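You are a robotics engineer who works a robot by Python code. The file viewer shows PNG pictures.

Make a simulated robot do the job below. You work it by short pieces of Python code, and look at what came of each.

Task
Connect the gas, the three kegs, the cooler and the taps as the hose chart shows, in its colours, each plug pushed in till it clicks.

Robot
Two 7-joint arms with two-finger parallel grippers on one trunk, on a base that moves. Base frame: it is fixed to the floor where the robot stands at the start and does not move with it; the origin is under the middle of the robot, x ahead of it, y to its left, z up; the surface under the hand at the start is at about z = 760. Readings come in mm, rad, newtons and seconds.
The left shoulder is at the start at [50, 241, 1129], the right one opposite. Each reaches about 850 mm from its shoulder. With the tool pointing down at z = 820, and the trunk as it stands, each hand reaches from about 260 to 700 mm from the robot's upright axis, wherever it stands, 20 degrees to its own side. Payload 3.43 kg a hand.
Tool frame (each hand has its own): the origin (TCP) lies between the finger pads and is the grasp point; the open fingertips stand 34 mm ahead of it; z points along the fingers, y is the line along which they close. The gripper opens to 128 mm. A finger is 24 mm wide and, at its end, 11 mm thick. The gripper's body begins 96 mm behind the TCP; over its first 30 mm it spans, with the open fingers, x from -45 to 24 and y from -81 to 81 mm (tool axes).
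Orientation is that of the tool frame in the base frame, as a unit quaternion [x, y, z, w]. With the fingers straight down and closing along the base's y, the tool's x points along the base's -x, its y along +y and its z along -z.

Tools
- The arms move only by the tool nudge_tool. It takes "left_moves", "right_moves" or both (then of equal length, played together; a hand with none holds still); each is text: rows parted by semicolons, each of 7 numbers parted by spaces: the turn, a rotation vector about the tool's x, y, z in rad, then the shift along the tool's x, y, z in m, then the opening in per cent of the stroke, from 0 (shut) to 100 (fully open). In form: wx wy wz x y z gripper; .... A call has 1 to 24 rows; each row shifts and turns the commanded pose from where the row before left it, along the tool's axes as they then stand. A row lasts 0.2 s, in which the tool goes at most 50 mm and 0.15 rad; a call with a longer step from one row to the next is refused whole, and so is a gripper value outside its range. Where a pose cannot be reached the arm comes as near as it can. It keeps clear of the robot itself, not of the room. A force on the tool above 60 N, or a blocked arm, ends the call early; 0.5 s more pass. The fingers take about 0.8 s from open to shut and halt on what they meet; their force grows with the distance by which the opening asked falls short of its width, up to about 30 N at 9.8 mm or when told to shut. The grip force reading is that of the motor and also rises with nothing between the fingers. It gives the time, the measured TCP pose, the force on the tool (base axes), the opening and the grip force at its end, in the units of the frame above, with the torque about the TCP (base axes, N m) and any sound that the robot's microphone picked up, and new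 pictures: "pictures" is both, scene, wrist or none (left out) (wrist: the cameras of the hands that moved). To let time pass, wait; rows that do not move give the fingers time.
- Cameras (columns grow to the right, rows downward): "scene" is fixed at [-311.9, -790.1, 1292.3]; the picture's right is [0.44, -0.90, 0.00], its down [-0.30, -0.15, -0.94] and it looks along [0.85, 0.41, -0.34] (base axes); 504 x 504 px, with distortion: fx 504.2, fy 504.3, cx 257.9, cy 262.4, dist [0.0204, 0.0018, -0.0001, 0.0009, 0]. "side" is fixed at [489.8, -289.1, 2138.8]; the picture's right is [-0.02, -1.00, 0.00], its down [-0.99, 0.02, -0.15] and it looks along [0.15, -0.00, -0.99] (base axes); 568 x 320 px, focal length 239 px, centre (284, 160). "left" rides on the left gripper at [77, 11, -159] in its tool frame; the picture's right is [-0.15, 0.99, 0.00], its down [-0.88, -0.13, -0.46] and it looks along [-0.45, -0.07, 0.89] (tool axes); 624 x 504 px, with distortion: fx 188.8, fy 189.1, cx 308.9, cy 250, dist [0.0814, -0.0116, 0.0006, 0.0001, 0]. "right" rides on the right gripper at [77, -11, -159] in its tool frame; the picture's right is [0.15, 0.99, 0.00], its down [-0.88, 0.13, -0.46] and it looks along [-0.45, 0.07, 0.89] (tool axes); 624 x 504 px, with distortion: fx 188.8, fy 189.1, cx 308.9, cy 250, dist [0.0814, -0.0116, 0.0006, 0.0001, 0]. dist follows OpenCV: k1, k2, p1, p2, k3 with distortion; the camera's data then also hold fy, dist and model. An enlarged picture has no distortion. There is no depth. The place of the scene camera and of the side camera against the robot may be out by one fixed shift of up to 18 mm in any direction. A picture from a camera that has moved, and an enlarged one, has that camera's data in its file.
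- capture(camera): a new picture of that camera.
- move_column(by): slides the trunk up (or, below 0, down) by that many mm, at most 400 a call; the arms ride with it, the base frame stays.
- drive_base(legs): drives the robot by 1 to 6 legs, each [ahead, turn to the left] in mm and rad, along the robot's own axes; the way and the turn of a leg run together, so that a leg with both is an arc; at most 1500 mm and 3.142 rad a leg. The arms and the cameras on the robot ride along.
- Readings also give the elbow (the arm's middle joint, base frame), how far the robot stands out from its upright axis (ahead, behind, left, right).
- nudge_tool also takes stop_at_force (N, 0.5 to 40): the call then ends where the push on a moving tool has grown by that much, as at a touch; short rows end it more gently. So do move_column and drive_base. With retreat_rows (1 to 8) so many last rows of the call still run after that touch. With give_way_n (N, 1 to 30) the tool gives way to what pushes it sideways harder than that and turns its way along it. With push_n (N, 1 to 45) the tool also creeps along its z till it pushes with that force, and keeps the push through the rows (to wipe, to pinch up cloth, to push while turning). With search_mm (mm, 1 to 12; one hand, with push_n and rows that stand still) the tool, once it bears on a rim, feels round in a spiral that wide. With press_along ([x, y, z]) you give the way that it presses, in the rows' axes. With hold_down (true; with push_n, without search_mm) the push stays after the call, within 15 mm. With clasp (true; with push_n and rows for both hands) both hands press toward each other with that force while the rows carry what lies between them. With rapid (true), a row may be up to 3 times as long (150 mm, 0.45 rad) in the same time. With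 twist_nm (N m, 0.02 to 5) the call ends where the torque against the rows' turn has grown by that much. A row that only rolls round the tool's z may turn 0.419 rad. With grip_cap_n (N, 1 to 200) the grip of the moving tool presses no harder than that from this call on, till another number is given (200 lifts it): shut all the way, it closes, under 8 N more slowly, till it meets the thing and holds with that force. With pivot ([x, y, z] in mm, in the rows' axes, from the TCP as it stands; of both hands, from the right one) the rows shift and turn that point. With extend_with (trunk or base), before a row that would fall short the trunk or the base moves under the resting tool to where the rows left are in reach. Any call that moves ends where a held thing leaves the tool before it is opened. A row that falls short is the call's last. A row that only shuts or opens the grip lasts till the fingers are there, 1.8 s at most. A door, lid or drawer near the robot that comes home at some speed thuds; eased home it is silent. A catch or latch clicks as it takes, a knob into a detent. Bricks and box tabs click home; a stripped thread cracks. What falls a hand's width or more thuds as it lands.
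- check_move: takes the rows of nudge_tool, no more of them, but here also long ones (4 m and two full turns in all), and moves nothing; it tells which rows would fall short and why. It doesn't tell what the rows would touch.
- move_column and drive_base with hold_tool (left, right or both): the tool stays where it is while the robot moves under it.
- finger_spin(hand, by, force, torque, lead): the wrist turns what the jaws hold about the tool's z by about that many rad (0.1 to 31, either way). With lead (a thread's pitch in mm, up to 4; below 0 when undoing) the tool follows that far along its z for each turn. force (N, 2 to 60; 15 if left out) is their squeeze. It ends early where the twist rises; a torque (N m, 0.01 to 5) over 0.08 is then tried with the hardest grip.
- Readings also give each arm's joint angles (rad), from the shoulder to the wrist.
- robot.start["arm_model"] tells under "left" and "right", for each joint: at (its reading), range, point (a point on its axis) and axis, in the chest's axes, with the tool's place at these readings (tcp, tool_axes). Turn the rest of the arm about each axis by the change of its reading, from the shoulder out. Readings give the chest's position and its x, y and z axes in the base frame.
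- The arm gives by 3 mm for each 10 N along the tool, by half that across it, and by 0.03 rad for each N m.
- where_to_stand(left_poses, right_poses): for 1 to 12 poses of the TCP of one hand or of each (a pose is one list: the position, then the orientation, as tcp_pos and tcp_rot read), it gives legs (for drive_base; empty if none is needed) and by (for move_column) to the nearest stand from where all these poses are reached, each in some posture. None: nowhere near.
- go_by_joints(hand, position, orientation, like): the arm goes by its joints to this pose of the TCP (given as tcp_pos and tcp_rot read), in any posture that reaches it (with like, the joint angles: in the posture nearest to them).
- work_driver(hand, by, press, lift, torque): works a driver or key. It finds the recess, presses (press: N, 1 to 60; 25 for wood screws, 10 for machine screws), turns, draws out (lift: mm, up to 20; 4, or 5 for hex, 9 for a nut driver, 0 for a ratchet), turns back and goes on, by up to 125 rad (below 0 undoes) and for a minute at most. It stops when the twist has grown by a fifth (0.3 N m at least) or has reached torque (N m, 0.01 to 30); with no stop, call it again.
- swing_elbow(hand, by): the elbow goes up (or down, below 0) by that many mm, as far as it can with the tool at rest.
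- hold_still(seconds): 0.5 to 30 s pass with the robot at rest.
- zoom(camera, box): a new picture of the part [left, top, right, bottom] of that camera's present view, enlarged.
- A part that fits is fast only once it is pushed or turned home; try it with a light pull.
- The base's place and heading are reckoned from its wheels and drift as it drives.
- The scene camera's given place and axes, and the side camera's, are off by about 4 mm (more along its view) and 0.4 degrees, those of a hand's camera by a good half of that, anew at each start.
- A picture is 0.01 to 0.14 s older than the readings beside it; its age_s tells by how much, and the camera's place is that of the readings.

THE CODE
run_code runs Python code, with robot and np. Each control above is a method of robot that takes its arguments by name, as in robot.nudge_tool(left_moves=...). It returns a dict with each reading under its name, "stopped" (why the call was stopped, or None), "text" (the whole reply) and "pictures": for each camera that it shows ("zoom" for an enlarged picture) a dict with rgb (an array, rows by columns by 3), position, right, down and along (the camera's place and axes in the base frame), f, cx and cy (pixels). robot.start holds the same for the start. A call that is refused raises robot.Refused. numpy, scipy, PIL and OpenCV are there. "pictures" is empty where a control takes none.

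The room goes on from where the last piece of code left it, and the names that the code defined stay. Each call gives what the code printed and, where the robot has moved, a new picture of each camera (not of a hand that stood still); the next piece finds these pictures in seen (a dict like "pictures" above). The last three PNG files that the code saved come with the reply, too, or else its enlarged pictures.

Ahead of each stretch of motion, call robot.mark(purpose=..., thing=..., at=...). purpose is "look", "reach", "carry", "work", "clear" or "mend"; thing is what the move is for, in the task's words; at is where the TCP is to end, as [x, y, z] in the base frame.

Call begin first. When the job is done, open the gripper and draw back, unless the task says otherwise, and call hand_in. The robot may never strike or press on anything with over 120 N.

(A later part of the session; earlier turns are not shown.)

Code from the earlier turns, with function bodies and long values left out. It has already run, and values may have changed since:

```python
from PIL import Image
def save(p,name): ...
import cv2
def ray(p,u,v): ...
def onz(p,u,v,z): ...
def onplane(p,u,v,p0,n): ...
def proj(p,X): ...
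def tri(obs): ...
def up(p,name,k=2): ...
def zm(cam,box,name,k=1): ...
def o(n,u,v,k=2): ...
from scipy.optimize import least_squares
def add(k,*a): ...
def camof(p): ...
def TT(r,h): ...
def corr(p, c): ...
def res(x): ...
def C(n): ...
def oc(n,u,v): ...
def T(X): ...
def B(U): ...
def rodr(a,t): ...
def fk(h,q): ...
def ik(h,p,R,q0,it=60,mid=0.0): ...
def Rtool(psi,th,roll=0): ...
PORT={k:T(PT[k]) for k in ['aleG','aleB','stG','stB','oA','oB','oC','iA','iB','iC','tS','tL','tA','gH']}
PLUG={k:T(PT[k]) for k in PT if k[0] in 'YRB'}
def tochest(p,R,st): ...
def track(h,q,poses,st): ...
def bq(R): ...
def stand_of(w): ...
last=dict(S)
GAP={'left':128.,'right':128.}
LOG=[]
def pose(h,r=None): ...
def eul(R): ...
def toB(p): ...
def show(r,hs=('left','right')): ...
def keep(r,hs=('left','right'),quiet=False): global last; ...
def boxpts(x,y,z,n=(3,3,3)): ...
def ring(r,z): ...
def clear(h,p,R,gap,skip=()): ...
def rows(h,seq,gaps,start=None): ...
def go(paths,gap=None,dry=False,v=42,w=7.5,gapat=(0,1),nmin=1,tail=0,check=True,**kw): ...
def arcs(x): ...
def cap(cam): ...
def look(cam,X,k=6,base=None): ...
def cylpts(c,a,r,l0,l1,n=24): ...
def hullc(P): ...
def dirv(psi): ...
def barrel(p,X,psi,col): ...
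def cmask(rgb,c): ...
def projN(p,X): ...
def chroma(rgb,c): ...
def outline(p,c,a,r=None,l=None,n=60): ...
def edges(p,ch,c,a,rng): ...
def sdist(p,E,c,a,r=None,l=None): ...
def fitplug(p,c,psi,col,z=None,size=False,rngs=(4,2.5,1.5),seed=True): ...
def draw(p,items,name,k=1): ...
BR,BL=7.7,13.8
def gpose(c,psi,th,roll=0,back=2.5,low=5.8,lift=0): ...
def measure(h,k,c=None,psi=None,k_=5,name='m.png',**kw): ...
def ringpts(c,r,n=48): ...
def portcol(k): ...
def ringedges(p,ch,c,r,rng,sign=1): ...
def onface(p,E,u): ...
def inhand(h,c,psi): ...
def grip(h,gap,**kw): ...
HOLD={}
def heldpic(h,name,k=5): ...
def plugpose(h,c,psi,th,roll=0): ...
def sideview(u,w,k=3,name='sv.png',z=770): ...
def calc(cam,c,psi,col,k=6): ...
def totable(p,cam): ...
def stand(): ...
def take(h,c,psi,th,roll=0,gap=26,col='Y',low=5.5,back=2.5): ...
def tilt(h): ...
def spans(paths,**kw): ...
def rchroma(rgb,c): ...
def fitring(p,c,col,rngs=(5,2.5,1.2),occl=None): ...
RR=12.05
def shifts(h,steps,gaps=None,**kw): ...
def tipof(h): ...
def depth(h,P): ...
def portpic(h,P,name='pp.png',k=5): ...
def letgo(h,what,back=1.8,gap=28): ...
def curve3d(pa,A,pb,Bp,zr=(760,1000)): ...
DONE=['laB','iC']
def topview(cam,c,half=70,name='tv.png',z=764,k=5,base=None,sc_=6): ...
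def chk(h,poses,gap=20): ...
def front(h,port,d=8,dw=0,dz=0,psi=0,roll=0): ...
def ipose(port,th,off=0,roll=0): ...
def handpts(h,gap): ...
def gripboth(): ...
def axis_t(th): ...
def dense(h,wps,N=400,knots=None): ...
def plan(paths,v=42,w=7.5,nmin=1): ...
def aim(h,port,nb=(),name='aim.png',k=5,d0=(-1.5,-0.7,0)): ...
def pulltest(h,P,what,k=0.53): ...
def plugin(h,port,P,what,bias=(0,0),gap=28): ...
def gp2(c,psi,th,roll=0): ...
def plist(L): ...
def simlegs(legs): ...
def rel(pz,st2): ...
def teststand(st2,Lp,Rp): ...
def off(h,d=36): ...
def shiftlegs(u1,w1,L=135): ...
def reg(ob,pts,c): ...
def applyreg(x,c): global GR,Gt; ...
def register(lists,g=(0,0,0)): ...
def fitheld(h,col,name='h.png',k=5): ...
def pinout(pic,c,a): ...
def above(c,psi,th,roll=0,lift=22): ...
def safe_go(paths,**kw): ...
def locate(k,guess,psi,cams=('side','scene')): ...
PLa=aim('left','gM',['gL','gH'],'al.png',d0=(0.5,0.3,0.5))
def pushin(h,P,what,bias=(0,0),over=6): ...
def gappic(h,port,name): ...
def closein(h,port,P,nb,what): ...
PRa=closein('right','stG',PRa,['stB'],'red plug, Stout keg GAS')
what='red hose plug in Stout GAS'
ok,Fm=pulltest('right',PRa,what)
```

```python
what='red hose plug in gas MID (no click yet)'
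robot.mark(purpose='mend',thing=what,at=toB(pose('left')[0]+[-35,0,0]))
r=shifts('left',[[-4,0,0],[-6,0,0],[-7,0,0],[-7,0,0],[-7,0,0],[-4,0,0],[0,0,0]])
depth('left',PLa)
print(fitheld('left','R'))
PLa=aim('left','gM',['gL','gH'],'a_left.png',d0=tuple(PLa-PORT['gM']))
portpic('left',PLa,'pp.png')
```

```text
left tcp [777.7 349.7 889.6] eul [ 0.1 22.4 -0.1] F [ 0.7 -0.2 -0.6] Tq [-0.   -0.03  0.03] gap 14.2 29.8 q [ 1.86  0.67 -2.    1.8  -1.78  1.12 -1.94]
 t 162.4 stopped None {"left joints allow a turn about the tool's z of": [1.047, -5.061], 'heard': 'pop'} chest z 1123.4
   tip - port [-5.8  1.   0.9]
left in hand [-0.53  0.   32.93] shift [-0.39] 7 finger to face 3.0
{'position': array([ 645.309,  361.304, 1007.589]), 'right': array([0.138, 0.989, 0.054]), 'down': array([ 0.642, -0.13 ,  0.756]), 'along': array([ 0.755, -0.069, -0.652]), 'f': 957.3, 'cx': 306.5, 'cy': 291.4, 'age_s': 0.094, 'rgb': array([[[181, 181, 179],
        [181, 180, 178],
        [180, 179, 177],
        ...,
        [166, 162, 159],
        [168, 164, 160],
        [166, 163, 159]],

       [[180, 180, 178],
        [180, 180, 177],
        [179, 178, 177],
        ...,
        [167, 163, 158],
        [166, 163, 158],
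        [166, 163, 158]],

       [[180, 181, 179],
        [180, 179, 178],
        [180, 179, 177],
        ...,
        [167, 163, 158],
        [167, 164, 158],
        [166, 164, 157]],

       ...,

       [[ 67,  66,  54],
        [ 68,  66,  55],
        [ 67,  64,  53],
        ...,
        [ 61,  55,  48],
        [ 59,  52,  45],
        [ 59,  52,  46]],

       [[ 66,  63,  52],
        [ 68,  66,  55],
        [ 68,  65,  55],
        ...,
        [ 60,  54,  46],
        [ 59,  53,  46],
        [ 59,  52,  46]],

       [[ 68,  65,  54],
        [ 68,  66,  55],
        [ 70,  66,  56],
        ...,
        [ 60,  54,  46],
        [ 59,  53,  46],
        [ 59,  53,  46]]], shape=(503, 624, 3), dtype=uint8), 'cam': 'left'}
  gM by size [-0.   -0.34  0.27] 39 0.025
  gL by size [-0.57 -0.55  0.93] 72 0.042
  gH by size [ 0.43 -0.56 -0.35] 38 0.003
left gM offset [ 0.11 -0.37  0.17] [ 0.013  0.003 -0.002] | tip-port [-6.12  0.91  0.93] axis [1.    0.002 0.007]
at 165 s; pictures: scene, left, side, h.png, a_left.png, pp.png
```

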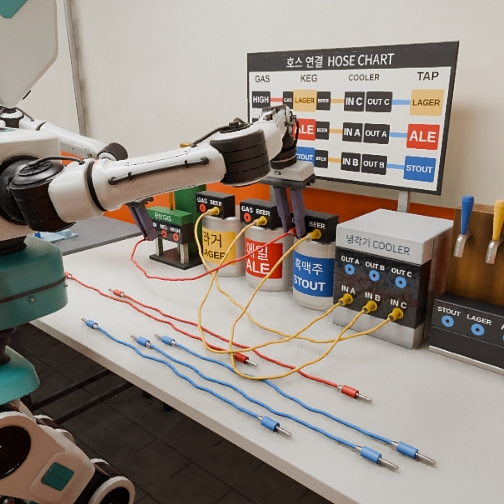

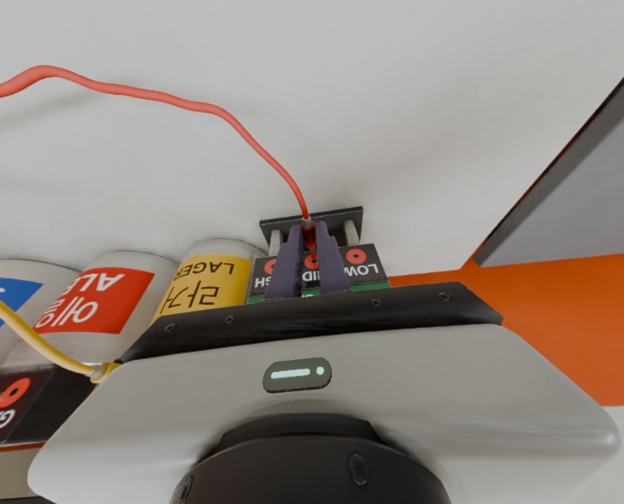

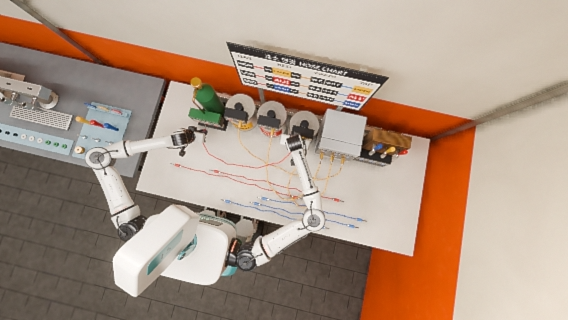

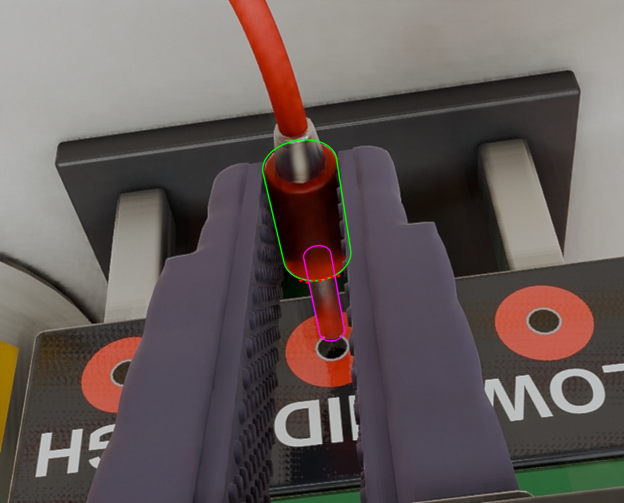

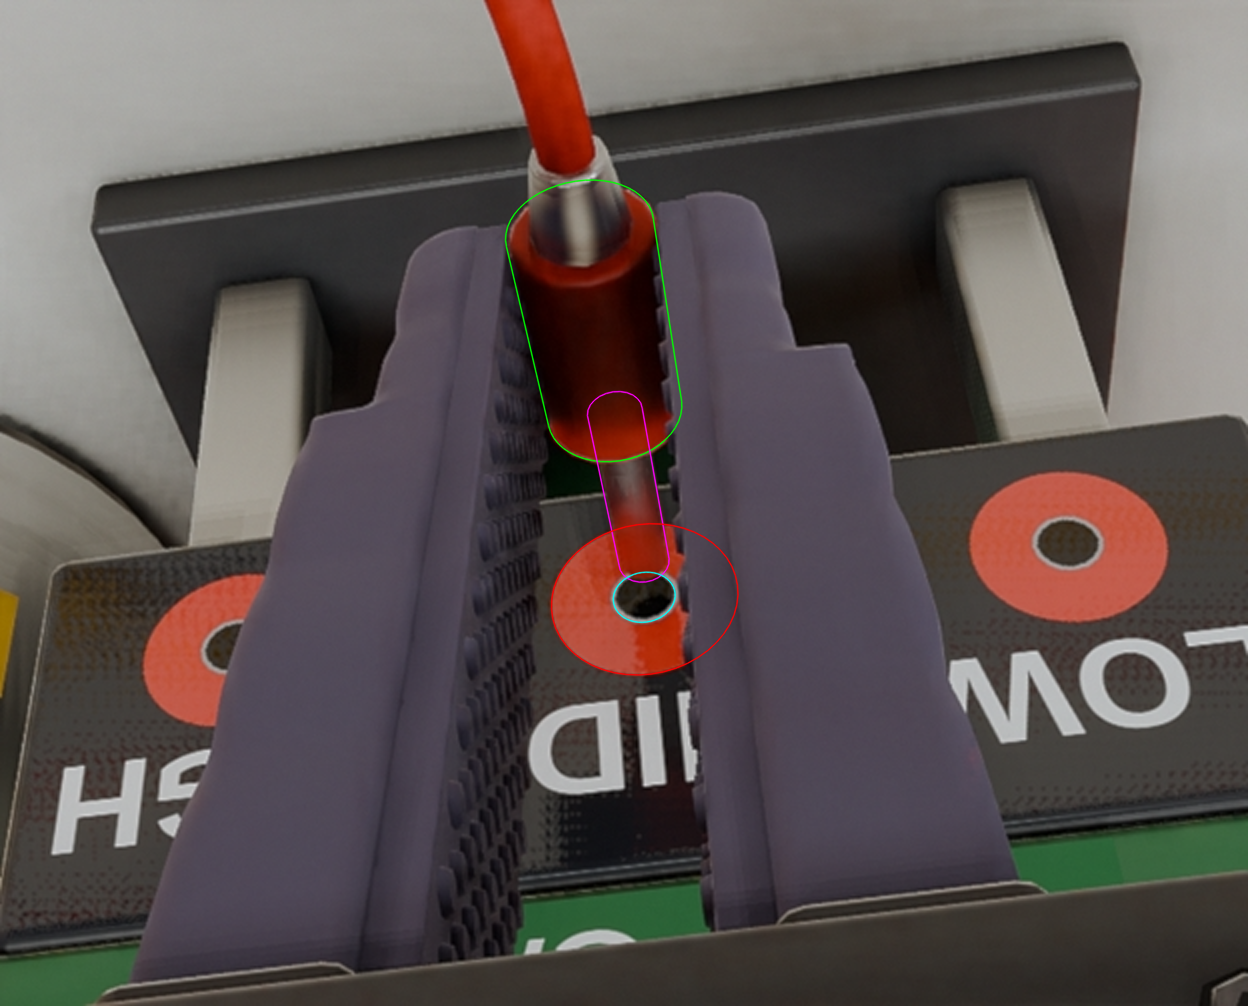

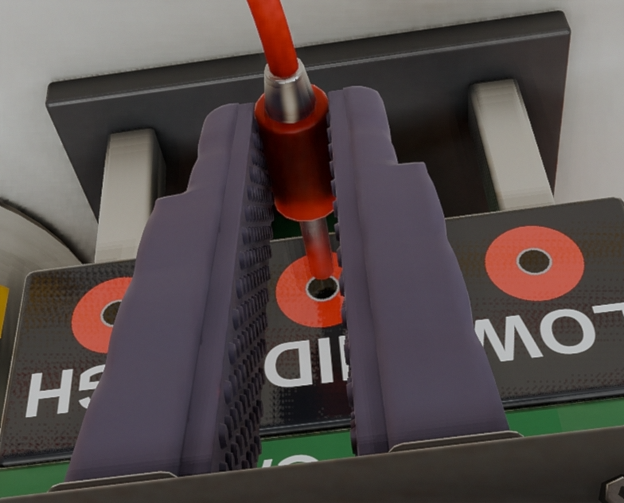

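```python
what='red hose plug into gas MID'
PLa=closein('left','gM',PLa,['gL','gH'],what)
ok=plugin('left','gM',PLa,what)
for e in LOG[-5:]: print(e['time_s'],e.get('heard'),e['left_ft_force'])
```

```text
left tcp [779.9 347.9 888. ] eul [ 0.1 22.3 -0.1] F [ 0.6 -0.7 -0.8] Tq [-0.   -0.04  0.06] gap 14.2 29.8 q [ 1.85  0.66 -1.99  1.79 -1.78  1.12 -1.94]
 t 165.7 stopped None {"left joints allow a turn about the tool's z of": [1.047, -5.061]} chest z 1123.5
  gM by size [-0.45 -1.01 -0.38] 37 0.019
  gL by size [-1.11 -1.04  0.34] 72 0.04
  gH by size [-0.2  -0.97 -0.77] 38 0.007
left gM offset [-0.46 -0.91 -0.36] [0.014 0.004 0.001] | tip-port [-3.46 -0.31 -0.25] axis [1.    0.002 0.005]
left tcp [794.2 349.6 889. ] eul [ 0.1 22.2 -0.1] F [-5.4 -0.3  2.3] Tq [0.01 0.03 0.03] gap 14.2 30.0 q [ 1.84  0.64 -1.98  1.73 -1.76  1.11 -1.99]
 t 167.8 stopped None {"left joints allow a turn about the tool's z of": [1.047, -5.061]} chest z 1124.1
   tip - port [10.8  1.3  0.6]
left tcp [811.1 347.9 889.9] eul [ 0.3 21.2  0. ] F [-13.9   1.6   4.8] Tq [0.01 0.38 0.04] gap 14.2 30.0 q [ 1.82  0.61 -1.97  1.63 -1.71  1.12 -2.06]
 t 169.7 stopped None {"left joints allow a turn about the tool's z of": [0.873, -5.061]} chest z 1124.9
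   tip - port [27.2 -0.1  0.6]
NO SNAP at gM
160.7 None [-1.8, -1.3, 2.5]
162.4 pop [0.6, -0.3, -0.6]
165.7 None [0.4, -0.8, -0.8]
167.8 None [-5.3, 0.9, 2.3]
169.7 None [-13.1, 4.8, 4.8]
at 170 s; pictures: scene, left, side, a_left.png, gM.png
```

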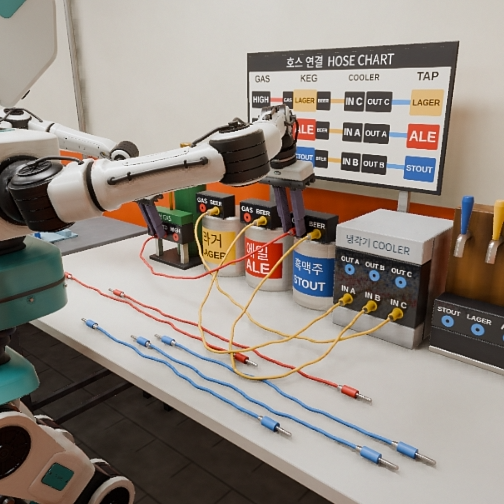

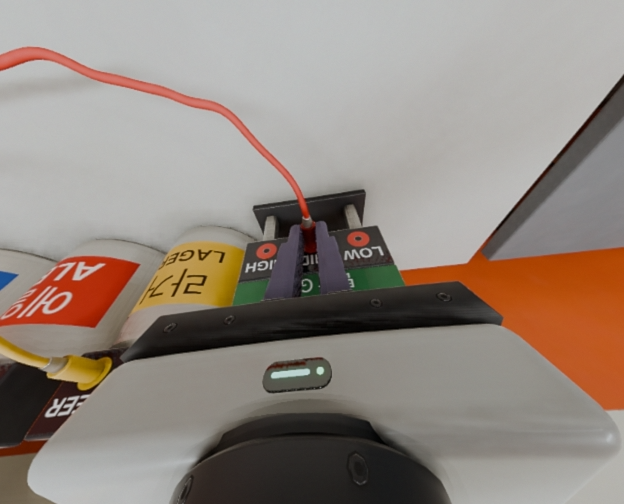

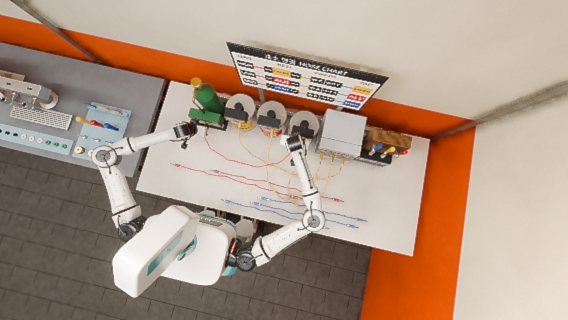

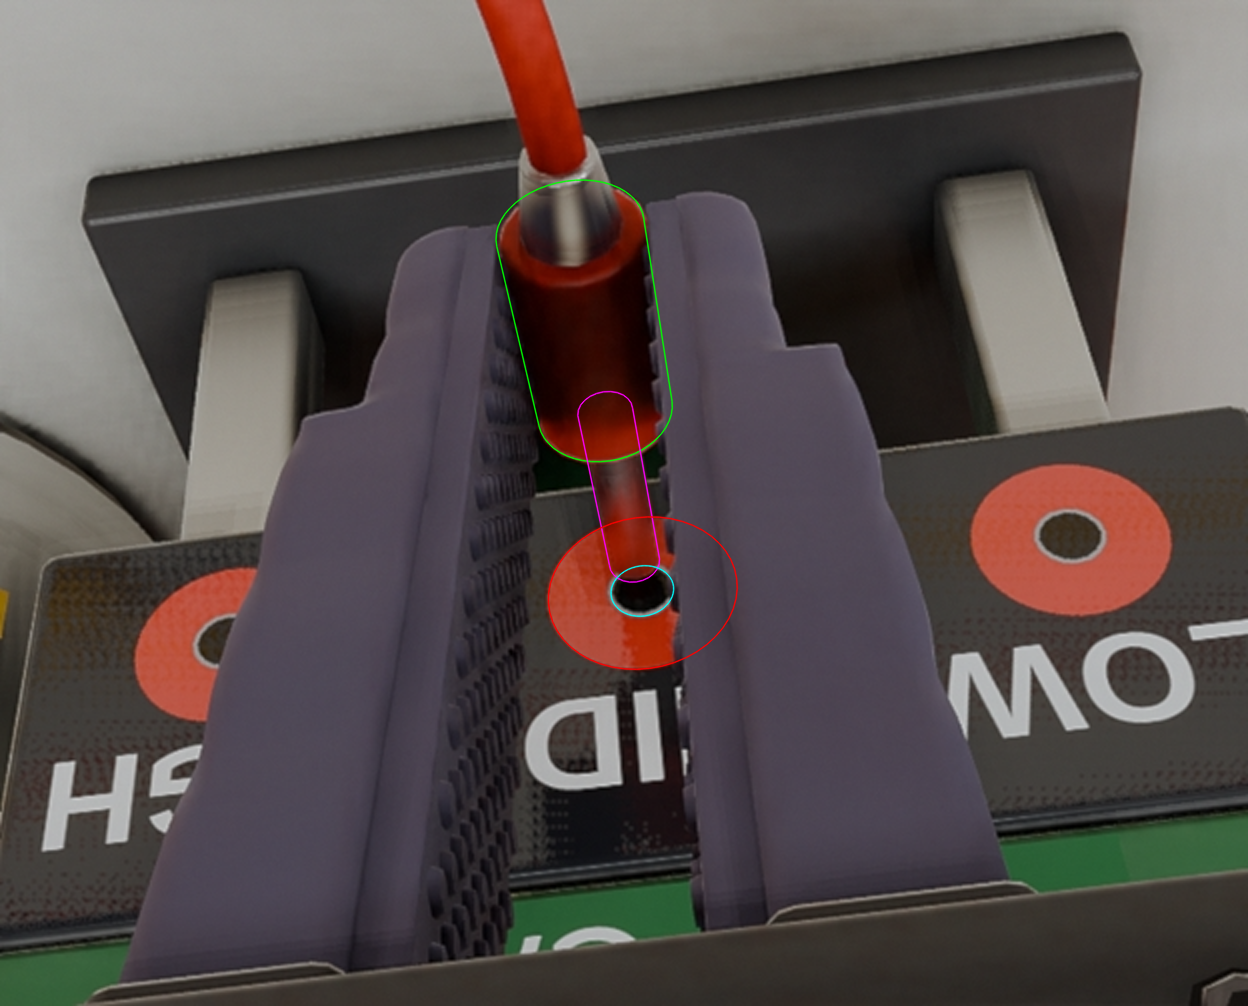

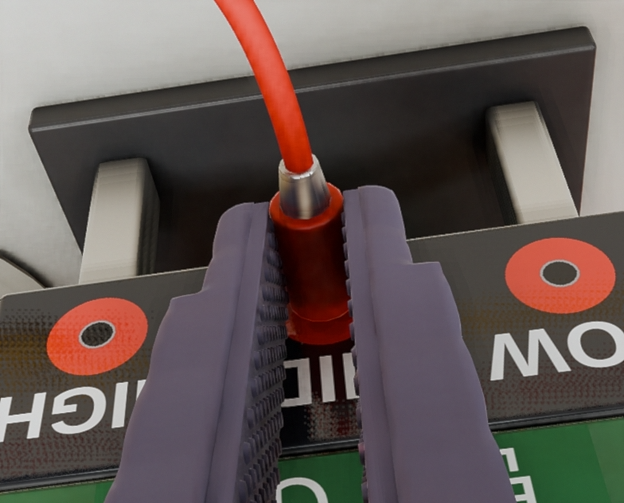

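```python
robot.mark(purpose='work',thing=what,at=toB(pose('left')[0]+[3,0,0]))
r=shifts('left',[[3,0.2,0.8],[3,0,0],[0,0,0]],stop_at_force=18)
depth('left',PLa); print(r.get('heard'))
gappic('left','gM','g2.png')
```

```text
left tcp [813.8 349.2 890.9] eul [ 0.1 20.8  0.1] F [-23.4   2.    7.2] Tq [0.04 0.57 0.02] gap 14.2 29.9 q [ 1.82  0.6  -1.96  1.6  -1.7   1.12 -2.08]
 t 170.5 stopped None {"left joints allow a turn about the tool's z of": [0.873, -5.061], 'heard': 'snap'} chest z 1124.2
   tip - port [29.6  1.   1.1]
snap
at 171 s; pictures: scene, side, g2.png
```

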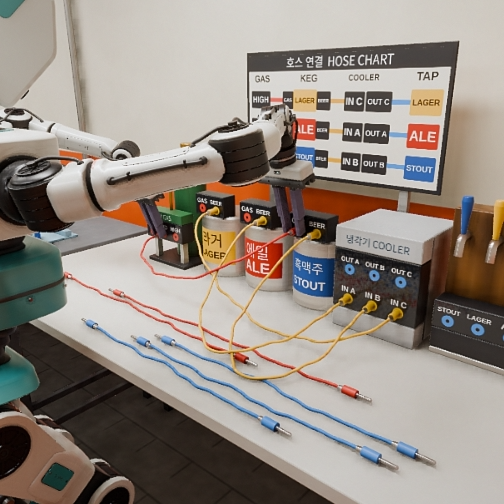

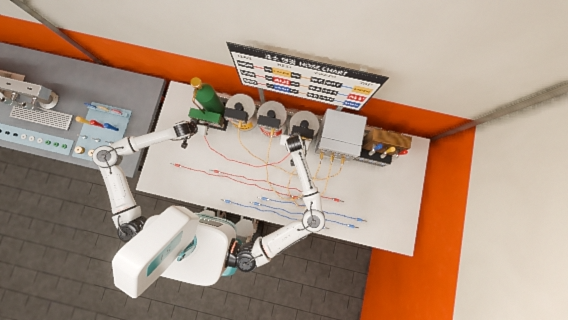

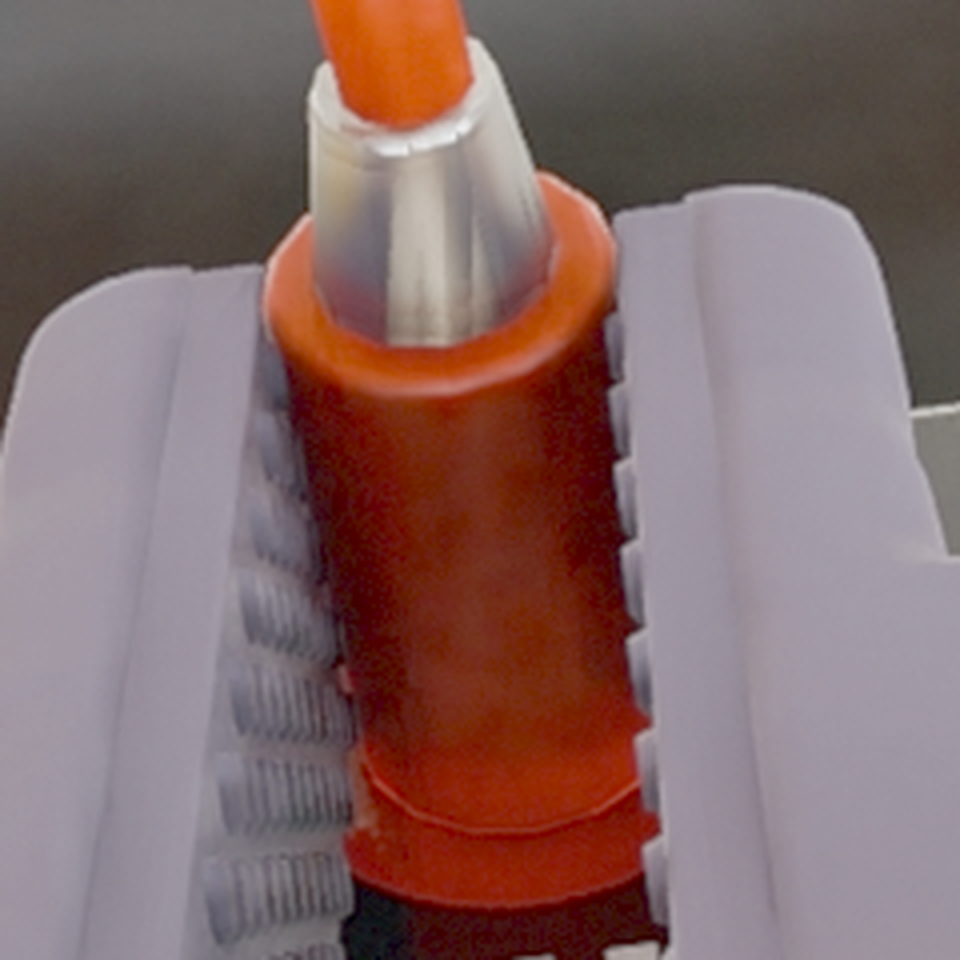

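```python
ok,Fm=pulltest('left',PLa,what,k=0.5)
if ok:
    letgo('left',what,0.5*Fm); DONE.append('gM')
print(last.get('heard'))
gappic('left','gM','g2.png')
gappic('right','aleB','g1.png')
for k,psi in (('R2L',90),('R3L',90),('R3R',-90),('R2R',-90)):
    print(k,PLUG[k]); 
    try: print(locate(k,PLUG[k],psi))
    except Exception as e: print('err',e)
```

```text
left tcp [811.5 348.8 889. ] eul [ 0.1 22.6 -0. ] F [ 3.1 -0.5  1.3] Tq [-0.   -0.03 -0.04] gap 14.2 30.2 q [ 1.82  0.62 -1.97  1.66 -1.74  1.1  -2.03]
 t 171.4 stopped None {'left_mean force': [2.68, 0.03, 1.36], 'right_mean force': [-0.2, 0.22, -0.41], "left joints allow a turn about the tool's z of": [0.873, -5.061]} chest z 1122.6
   tip - port [28.4  0.6  1.1]
pull 2.6 holds
left tcp [810.3 347.7 888.7] eul [ 0.1 22.2  0.3] F [ 0.9 -0.3  0.4] Tq [-0.   -0.04  0.  ] gap 28.1 0.1 q [ 1.82  0.61 -1.97  1.65 -1.74  1.11 -2.03]
 t 172.3 stopped None {"left joints allow a turn about the tool's z of": [0.873, -5.061]} chest z 1122.6
None
R2L [600.29  252.632 767.476]
  R2L side [598.5 252.8  91.1] 60 0.29
  R2L scene [598.5 251.8  90.2] 52 0.19
(array([598.492, 252.837, 767.5  ]), np.float64(91.1241281512619))
R3L [582.203 481.096 767.453]
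  R3L side [581.9 480.5  88.7] 60 0.28
  R3L scene [582.3 477.9  84. ] 51 0.64
(array([581.901, 480.547, 767.5  ]), np.float64(88.65751216353712))
R3R [ 558.738 -223.536  767.461]
  R3R side [ 558.7 -223.6  -92.4] 55 0.17
  R3R scene [ 558.9 -223.7  -92.6] 55 0.3
(array([ 558.727, -223.572,  767.5  ]), np.float64(-92.39184985832135))
R2R [ 596.796 -451.675  767.475]
  R2R side [ 597.  -451.9  -90.1] 60 0.24
  R2R scene [ 597.  -451.6  -90.7] 58 0.29
(array([ 596.984, -451.945,  767.5  ]), np.float64(-90.10638755308803))
at 172 s; pictures: scene, left, side, g2.png, g1.png
```

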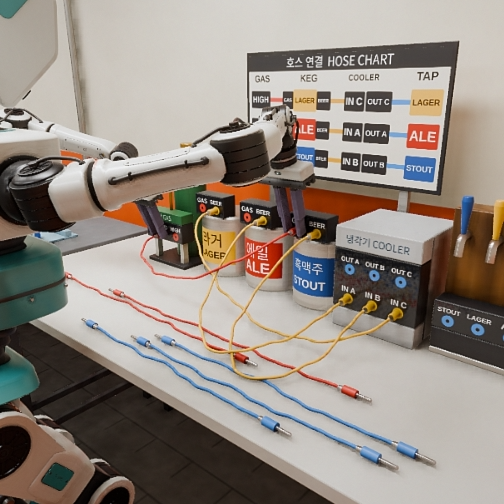

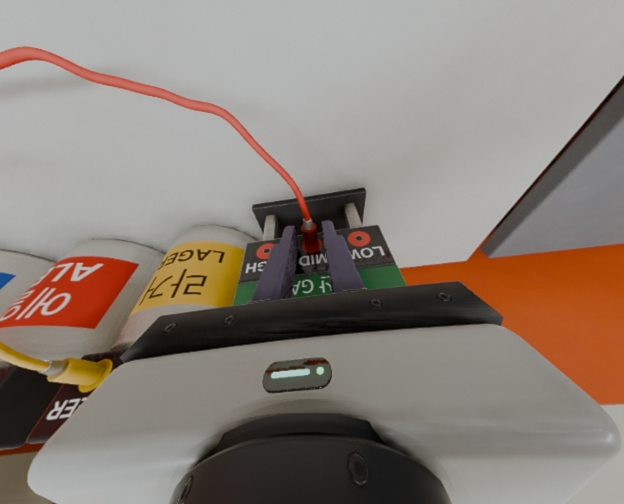

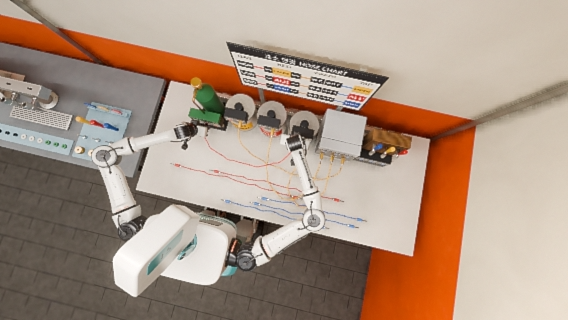

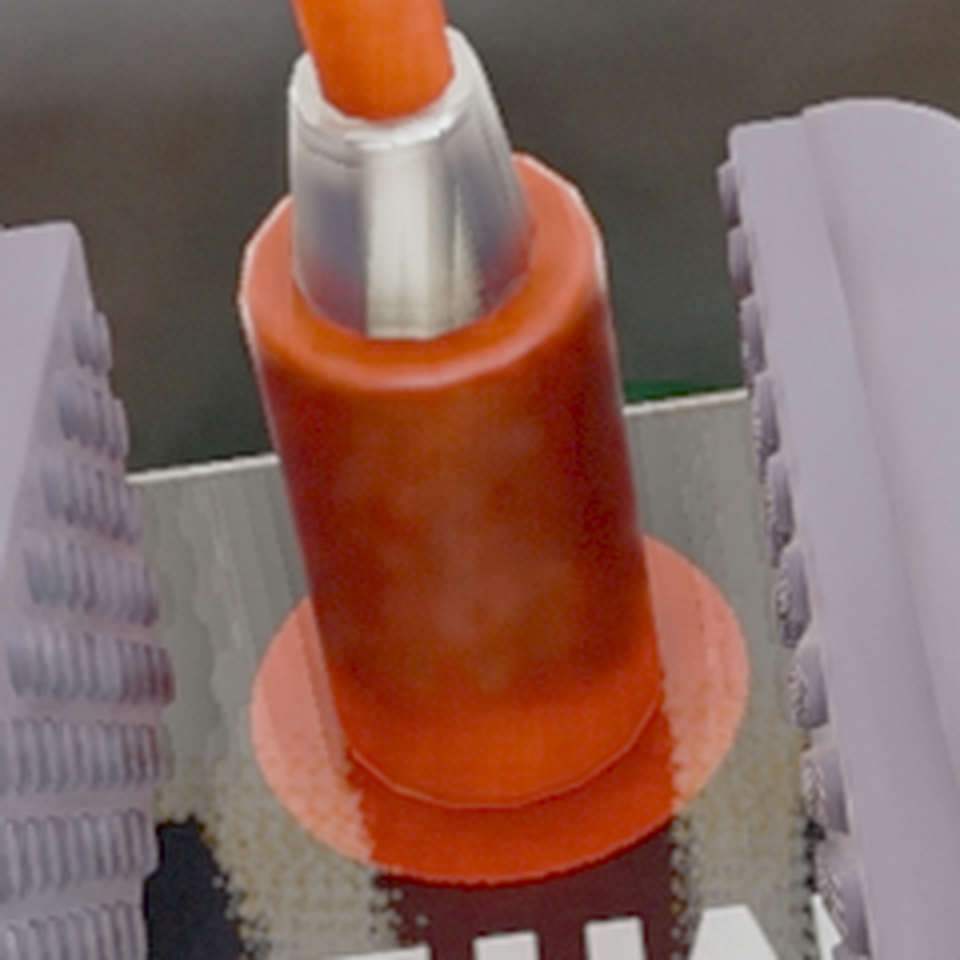

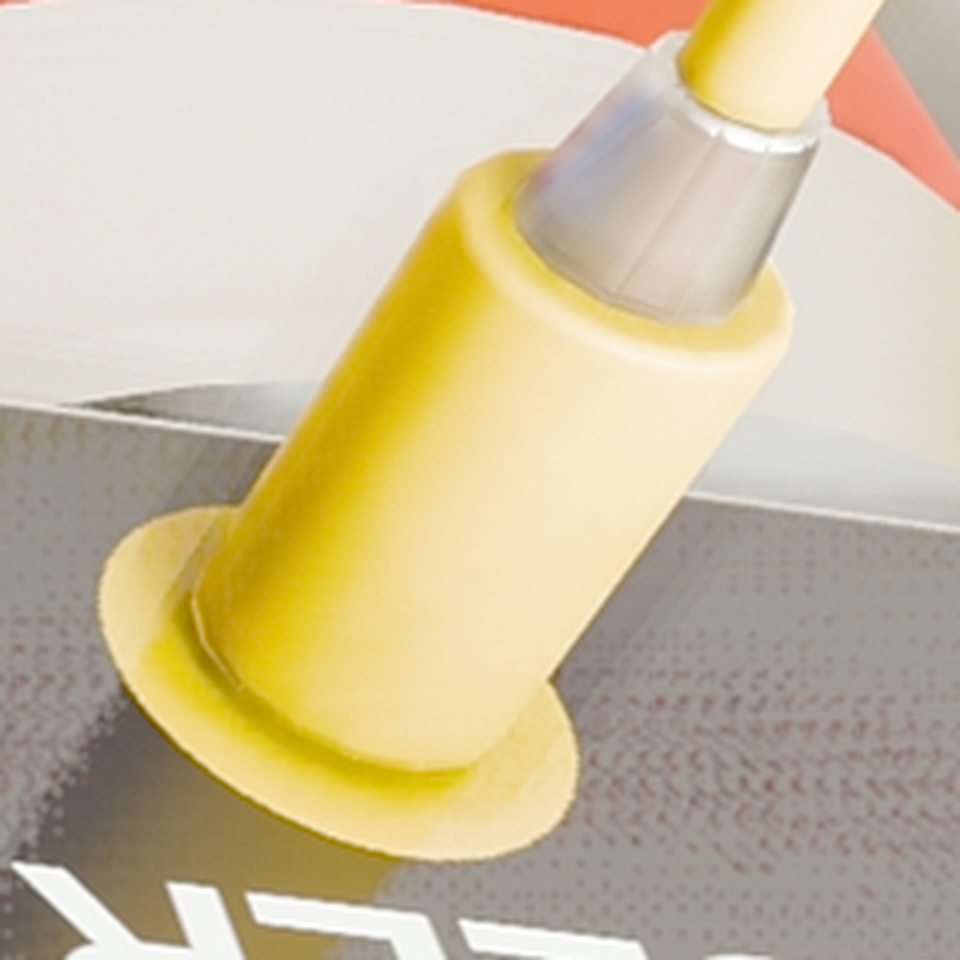

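```python
def gapim(h,port,k=6):
    pic=look(h,PORT[port]-[8,0,0],k); im=np.asarray(pic['rgb'])
    u,v=proj(pic,PORT[port]-[8,0,0]).astype(int); return Image.fromarray(im).crop((u-100,v-100,u+100,v+100)).resize((700,700),Image.LANCZOS)
def sheet(items,name):
    W=Image.new('RGB',(700*min(len(items),2),700*((len(items)+1)//2)))
    for i,(h,p) in enumerate(items):
        try: W.paste(gapim(h,p),(700*(i%2),700*(i//2)))
        except Exception as e: print(p,e)
    W.save(name)
sheet([('right','aleB'),('right','stB'),('right','laB'),('left','laB')],'s1.png')
sheet([('right','iA'),('right','iB'),('right','iC'),('left','aleB')],'s2.png')
```

```text
at 172 s; pictures: s1.png, s2.png
```

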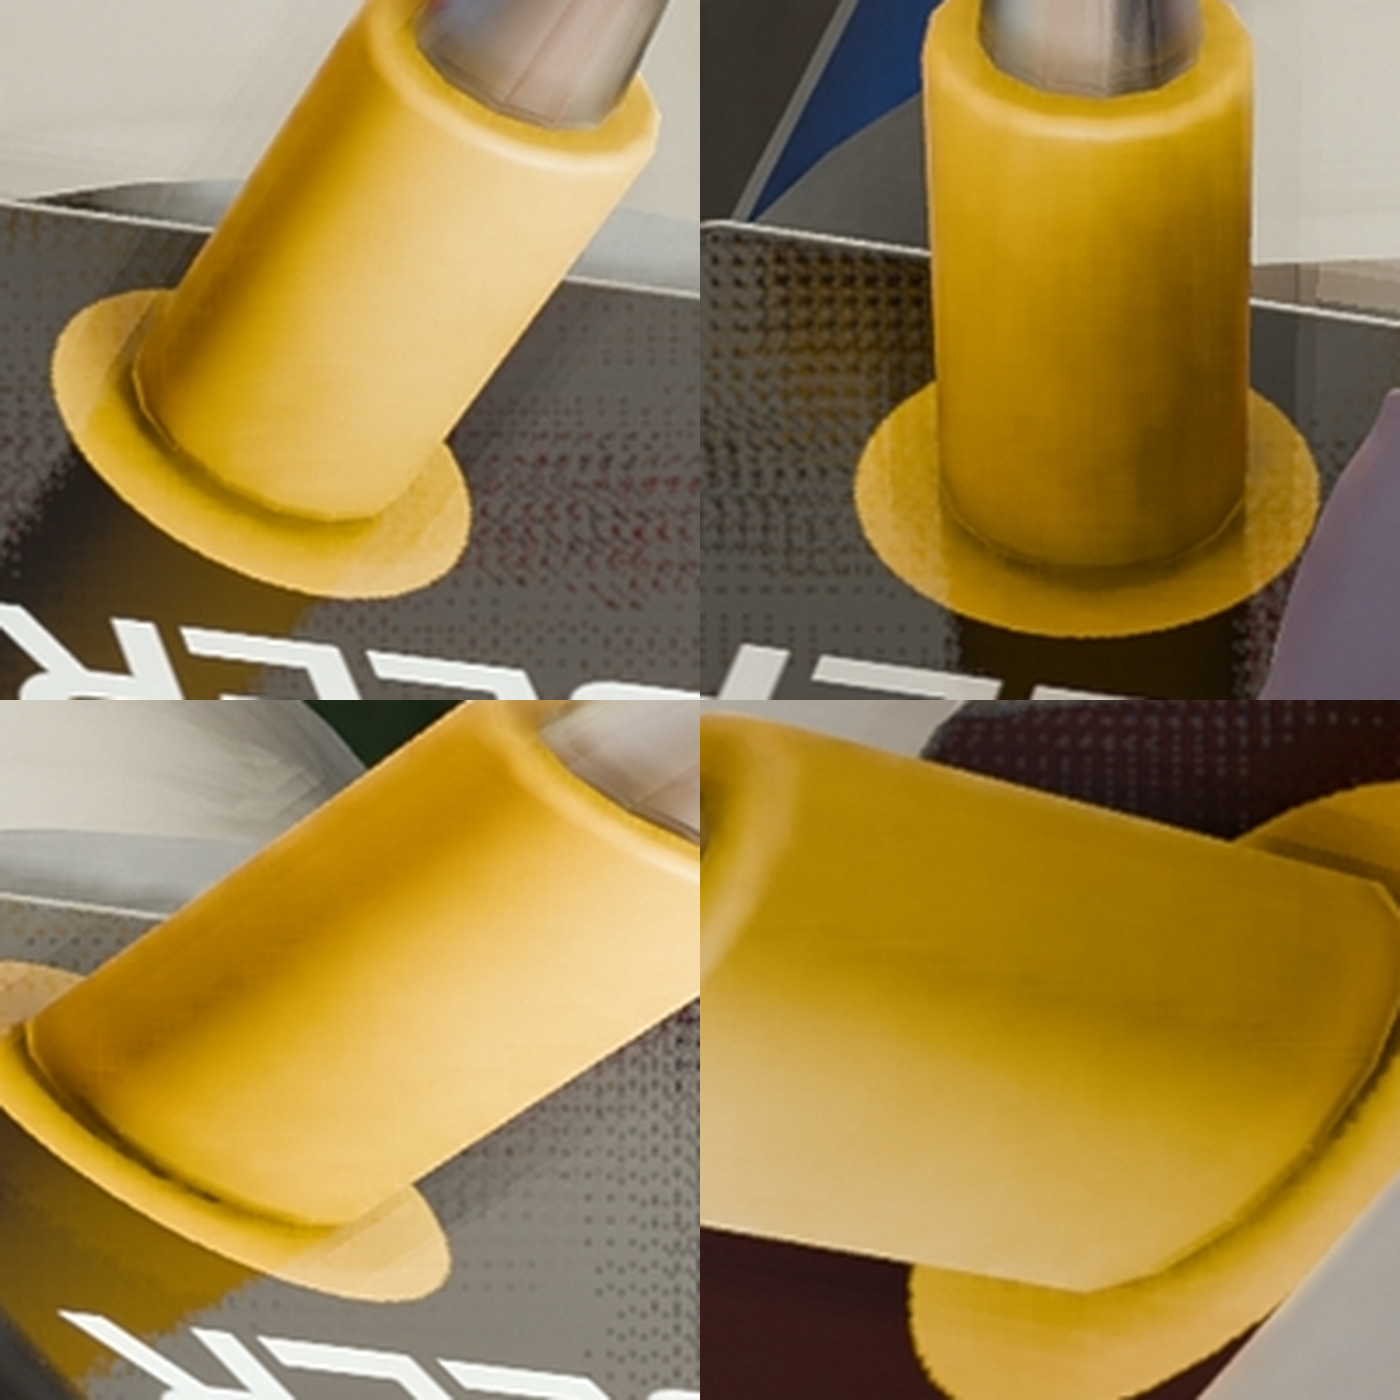

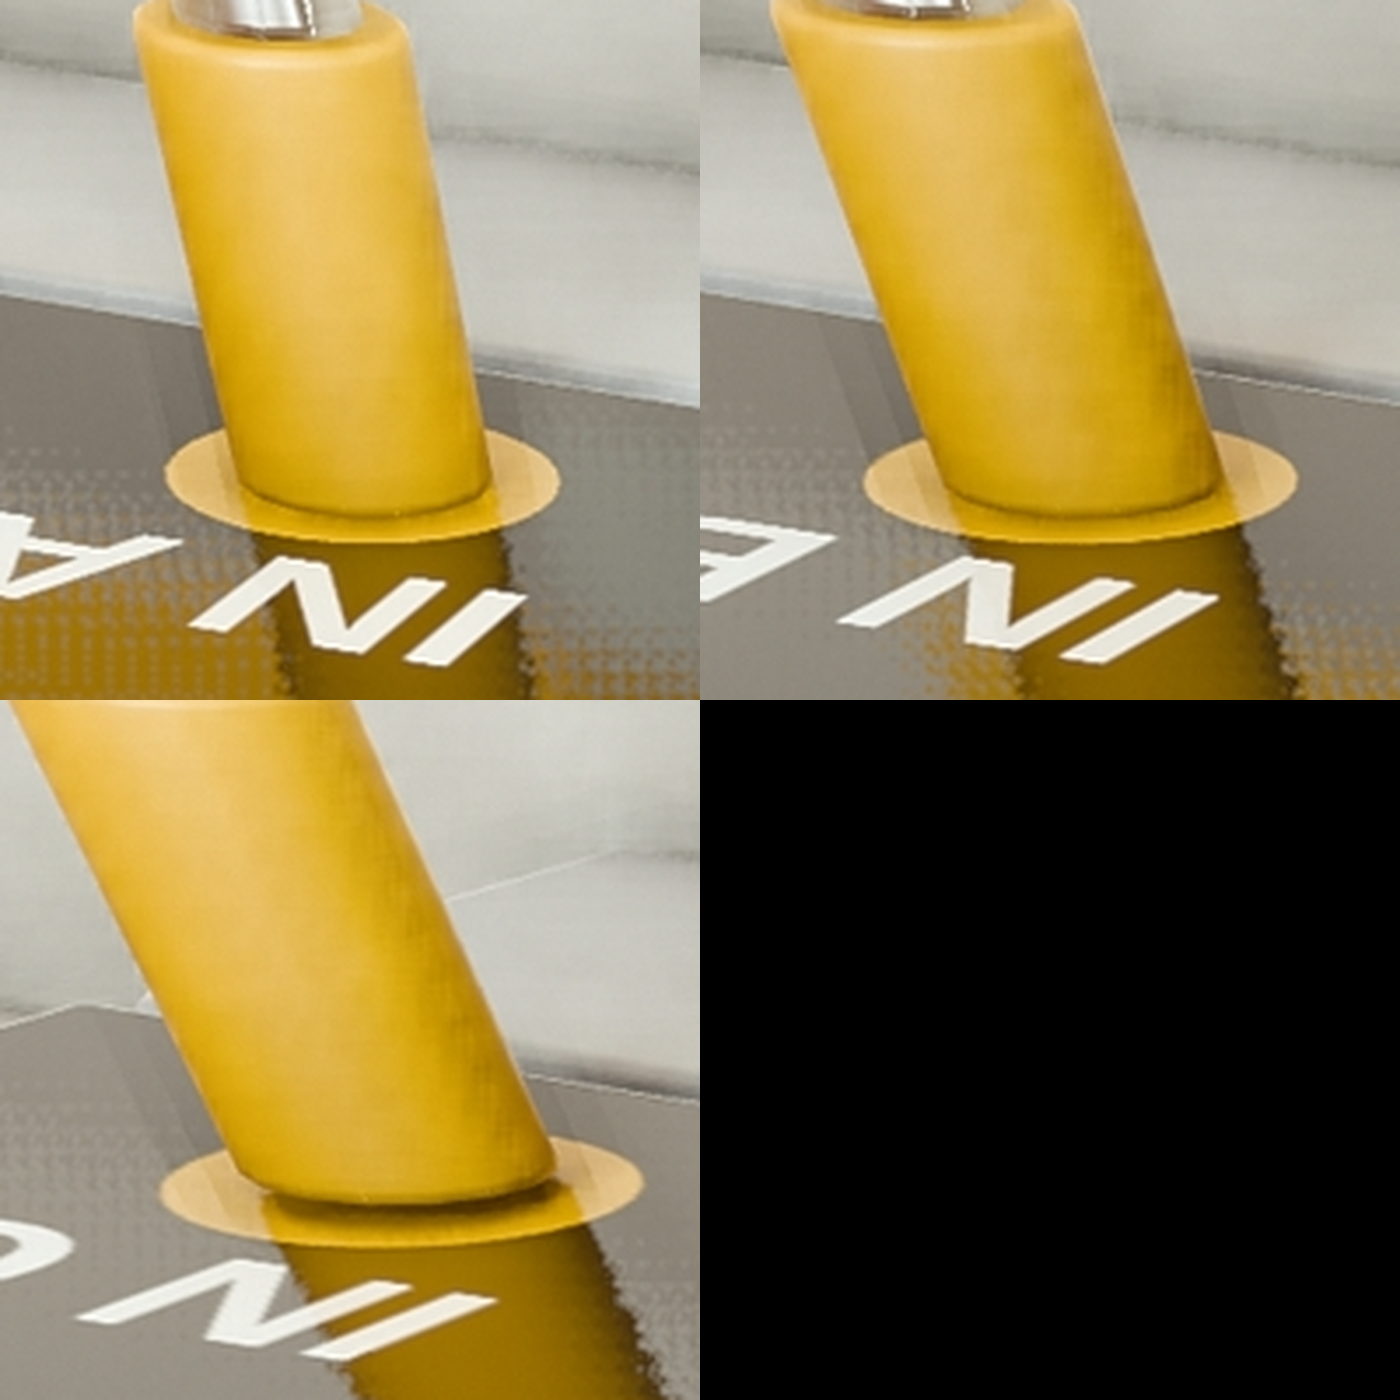

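```python
print(RR,BR,BL)
from scipy.ndimage import map_coordinates, gaussian_filter
def gapmeas(h,port,name=None,k=6,d0=(0,0,0)):
    P0=PORT[port]+d0; pic=look(h,P0-[8,0,0],k); col=portcol(port)
    def occl(E):
        hl=outline(pic,Pc[0]-[14,0,0],np.array([1.,0,0]),BR+0.9,BL+6)[2].astype(np.float32)
        hl=cv2.convexHull(projN(pic,cylpts(Pc[0]-[14,0,0],np.array([1.,0,0]),BR+1.0,-30,BL,48)).astype(np.float32))
        return np.array([cv2.pointPolygonTest(hl,(float(a),float(b)),False)<0 for a,b in E],bool)
    Pc=[P0]; ch=rchroma(pic['rgb'],col); x=np.array(P0[1:])
    for rng in (3.5,2,1.0,0.8):
        E=ringedges(pic,ch,[P0[0],x[0],x[1]],RR,rng); E=E[occl(E)]; W=onface(pic,E,P0[0])
        s=least_squares(lambda x:np.hypot(W[:,1]-x[0],W[:,2]-x[1])-RR,x,loss='cauchy',f_scale=0.1); x=s.x; Pc[0]=np.array([P0[0],*x])
    P=Pc[0]; v=pic['position']-P; a0=np.arctan2(v[2],v[1])
    im=gaussian_filter(np.asarray(pic['rgb']).astype(float).sum(2),0.5)
    gs=np.arange(-1,4.01,0.05); an=a0+np.radians(np.linspace(-50,50,41)); prof=[]
    for g in gs:
        Q=projN(pic,np.c_[np.full(41,P[0]-g),P[1]+7.4*np.cos(an),P[2]+7.4*np.sin(an)])
        prof.append(map_coordinates(im,[Q[:,1],Q[:,0]],order=1).mean())
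    prof=np.array(prof); d=np.gradient(gaussian_filter(prof,1.5)); g=gs[np.argmax(d)]
    print(h,port,'ring',(P-PORT[port]).round(2),len(E),round(np.median(np.abs(s.fun)),3),'edge at',round(g,2),'darkest',round(gs[np.argmin(prof)],2))
    if name:
        circ=lambda g:projN(pic,np.c_[np.full(41,P[0]-g),P[1]+7.4*np.cos(an),P[2]+7.4*np.sin(an)])
        draw(pic,[(projN(pic,ringpts(P,RR)),(255,0,0),True),(E,(0,0,255),False),(circ(g)[::4],(0,255,255),False)],name,2)
    return g
for h,p in [('right','aleB'),('right','stB'),('right','stG'),('right','iA'),('right','iB'),('right','iC'),('right','laB'),('left','gM')]:
    try: gapmeas(h,p,name=p+'_g.png' if p in('aleB','iC','iB') else None)
    except Exception as e: print(p,'err',e)
```

```text
12.05 7.7 13.8
right aleB ring [ 0.   -1.47 -0.11] 53 0.028 edge at 1.85 darkest 0.85
right stB ring [0.   1.94 0.73] 52 0.048 edge at 1.0 darkest 0.35
right stG ring [0.   1.6  1.33] 51 0.077 edge at 0.0 darkest -0.3
right iA ring [ 0.   -0.67  0.26] 52 0.038 edge at 0.45 darkest 0.1
right iB ring [ 0.   -0.72  0.13] 53 0.037 edge at 0.5 darkest 0.2
right iC ring [ 0.   -0.87 -0.12] 52 0.032 edge at 1.15 darkest 0.8
right laB ring [ 0.   -1.56 -0.56] 47 0.03 edge at 0.95 darkest 0.45
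left gM ring [ 0.   -0.76 -0.31] 52 0.039 edge at 0.0 darkest -0.55
at 172 s; pictures: aleB_g.png, iB_g.png, iC_g.png
```

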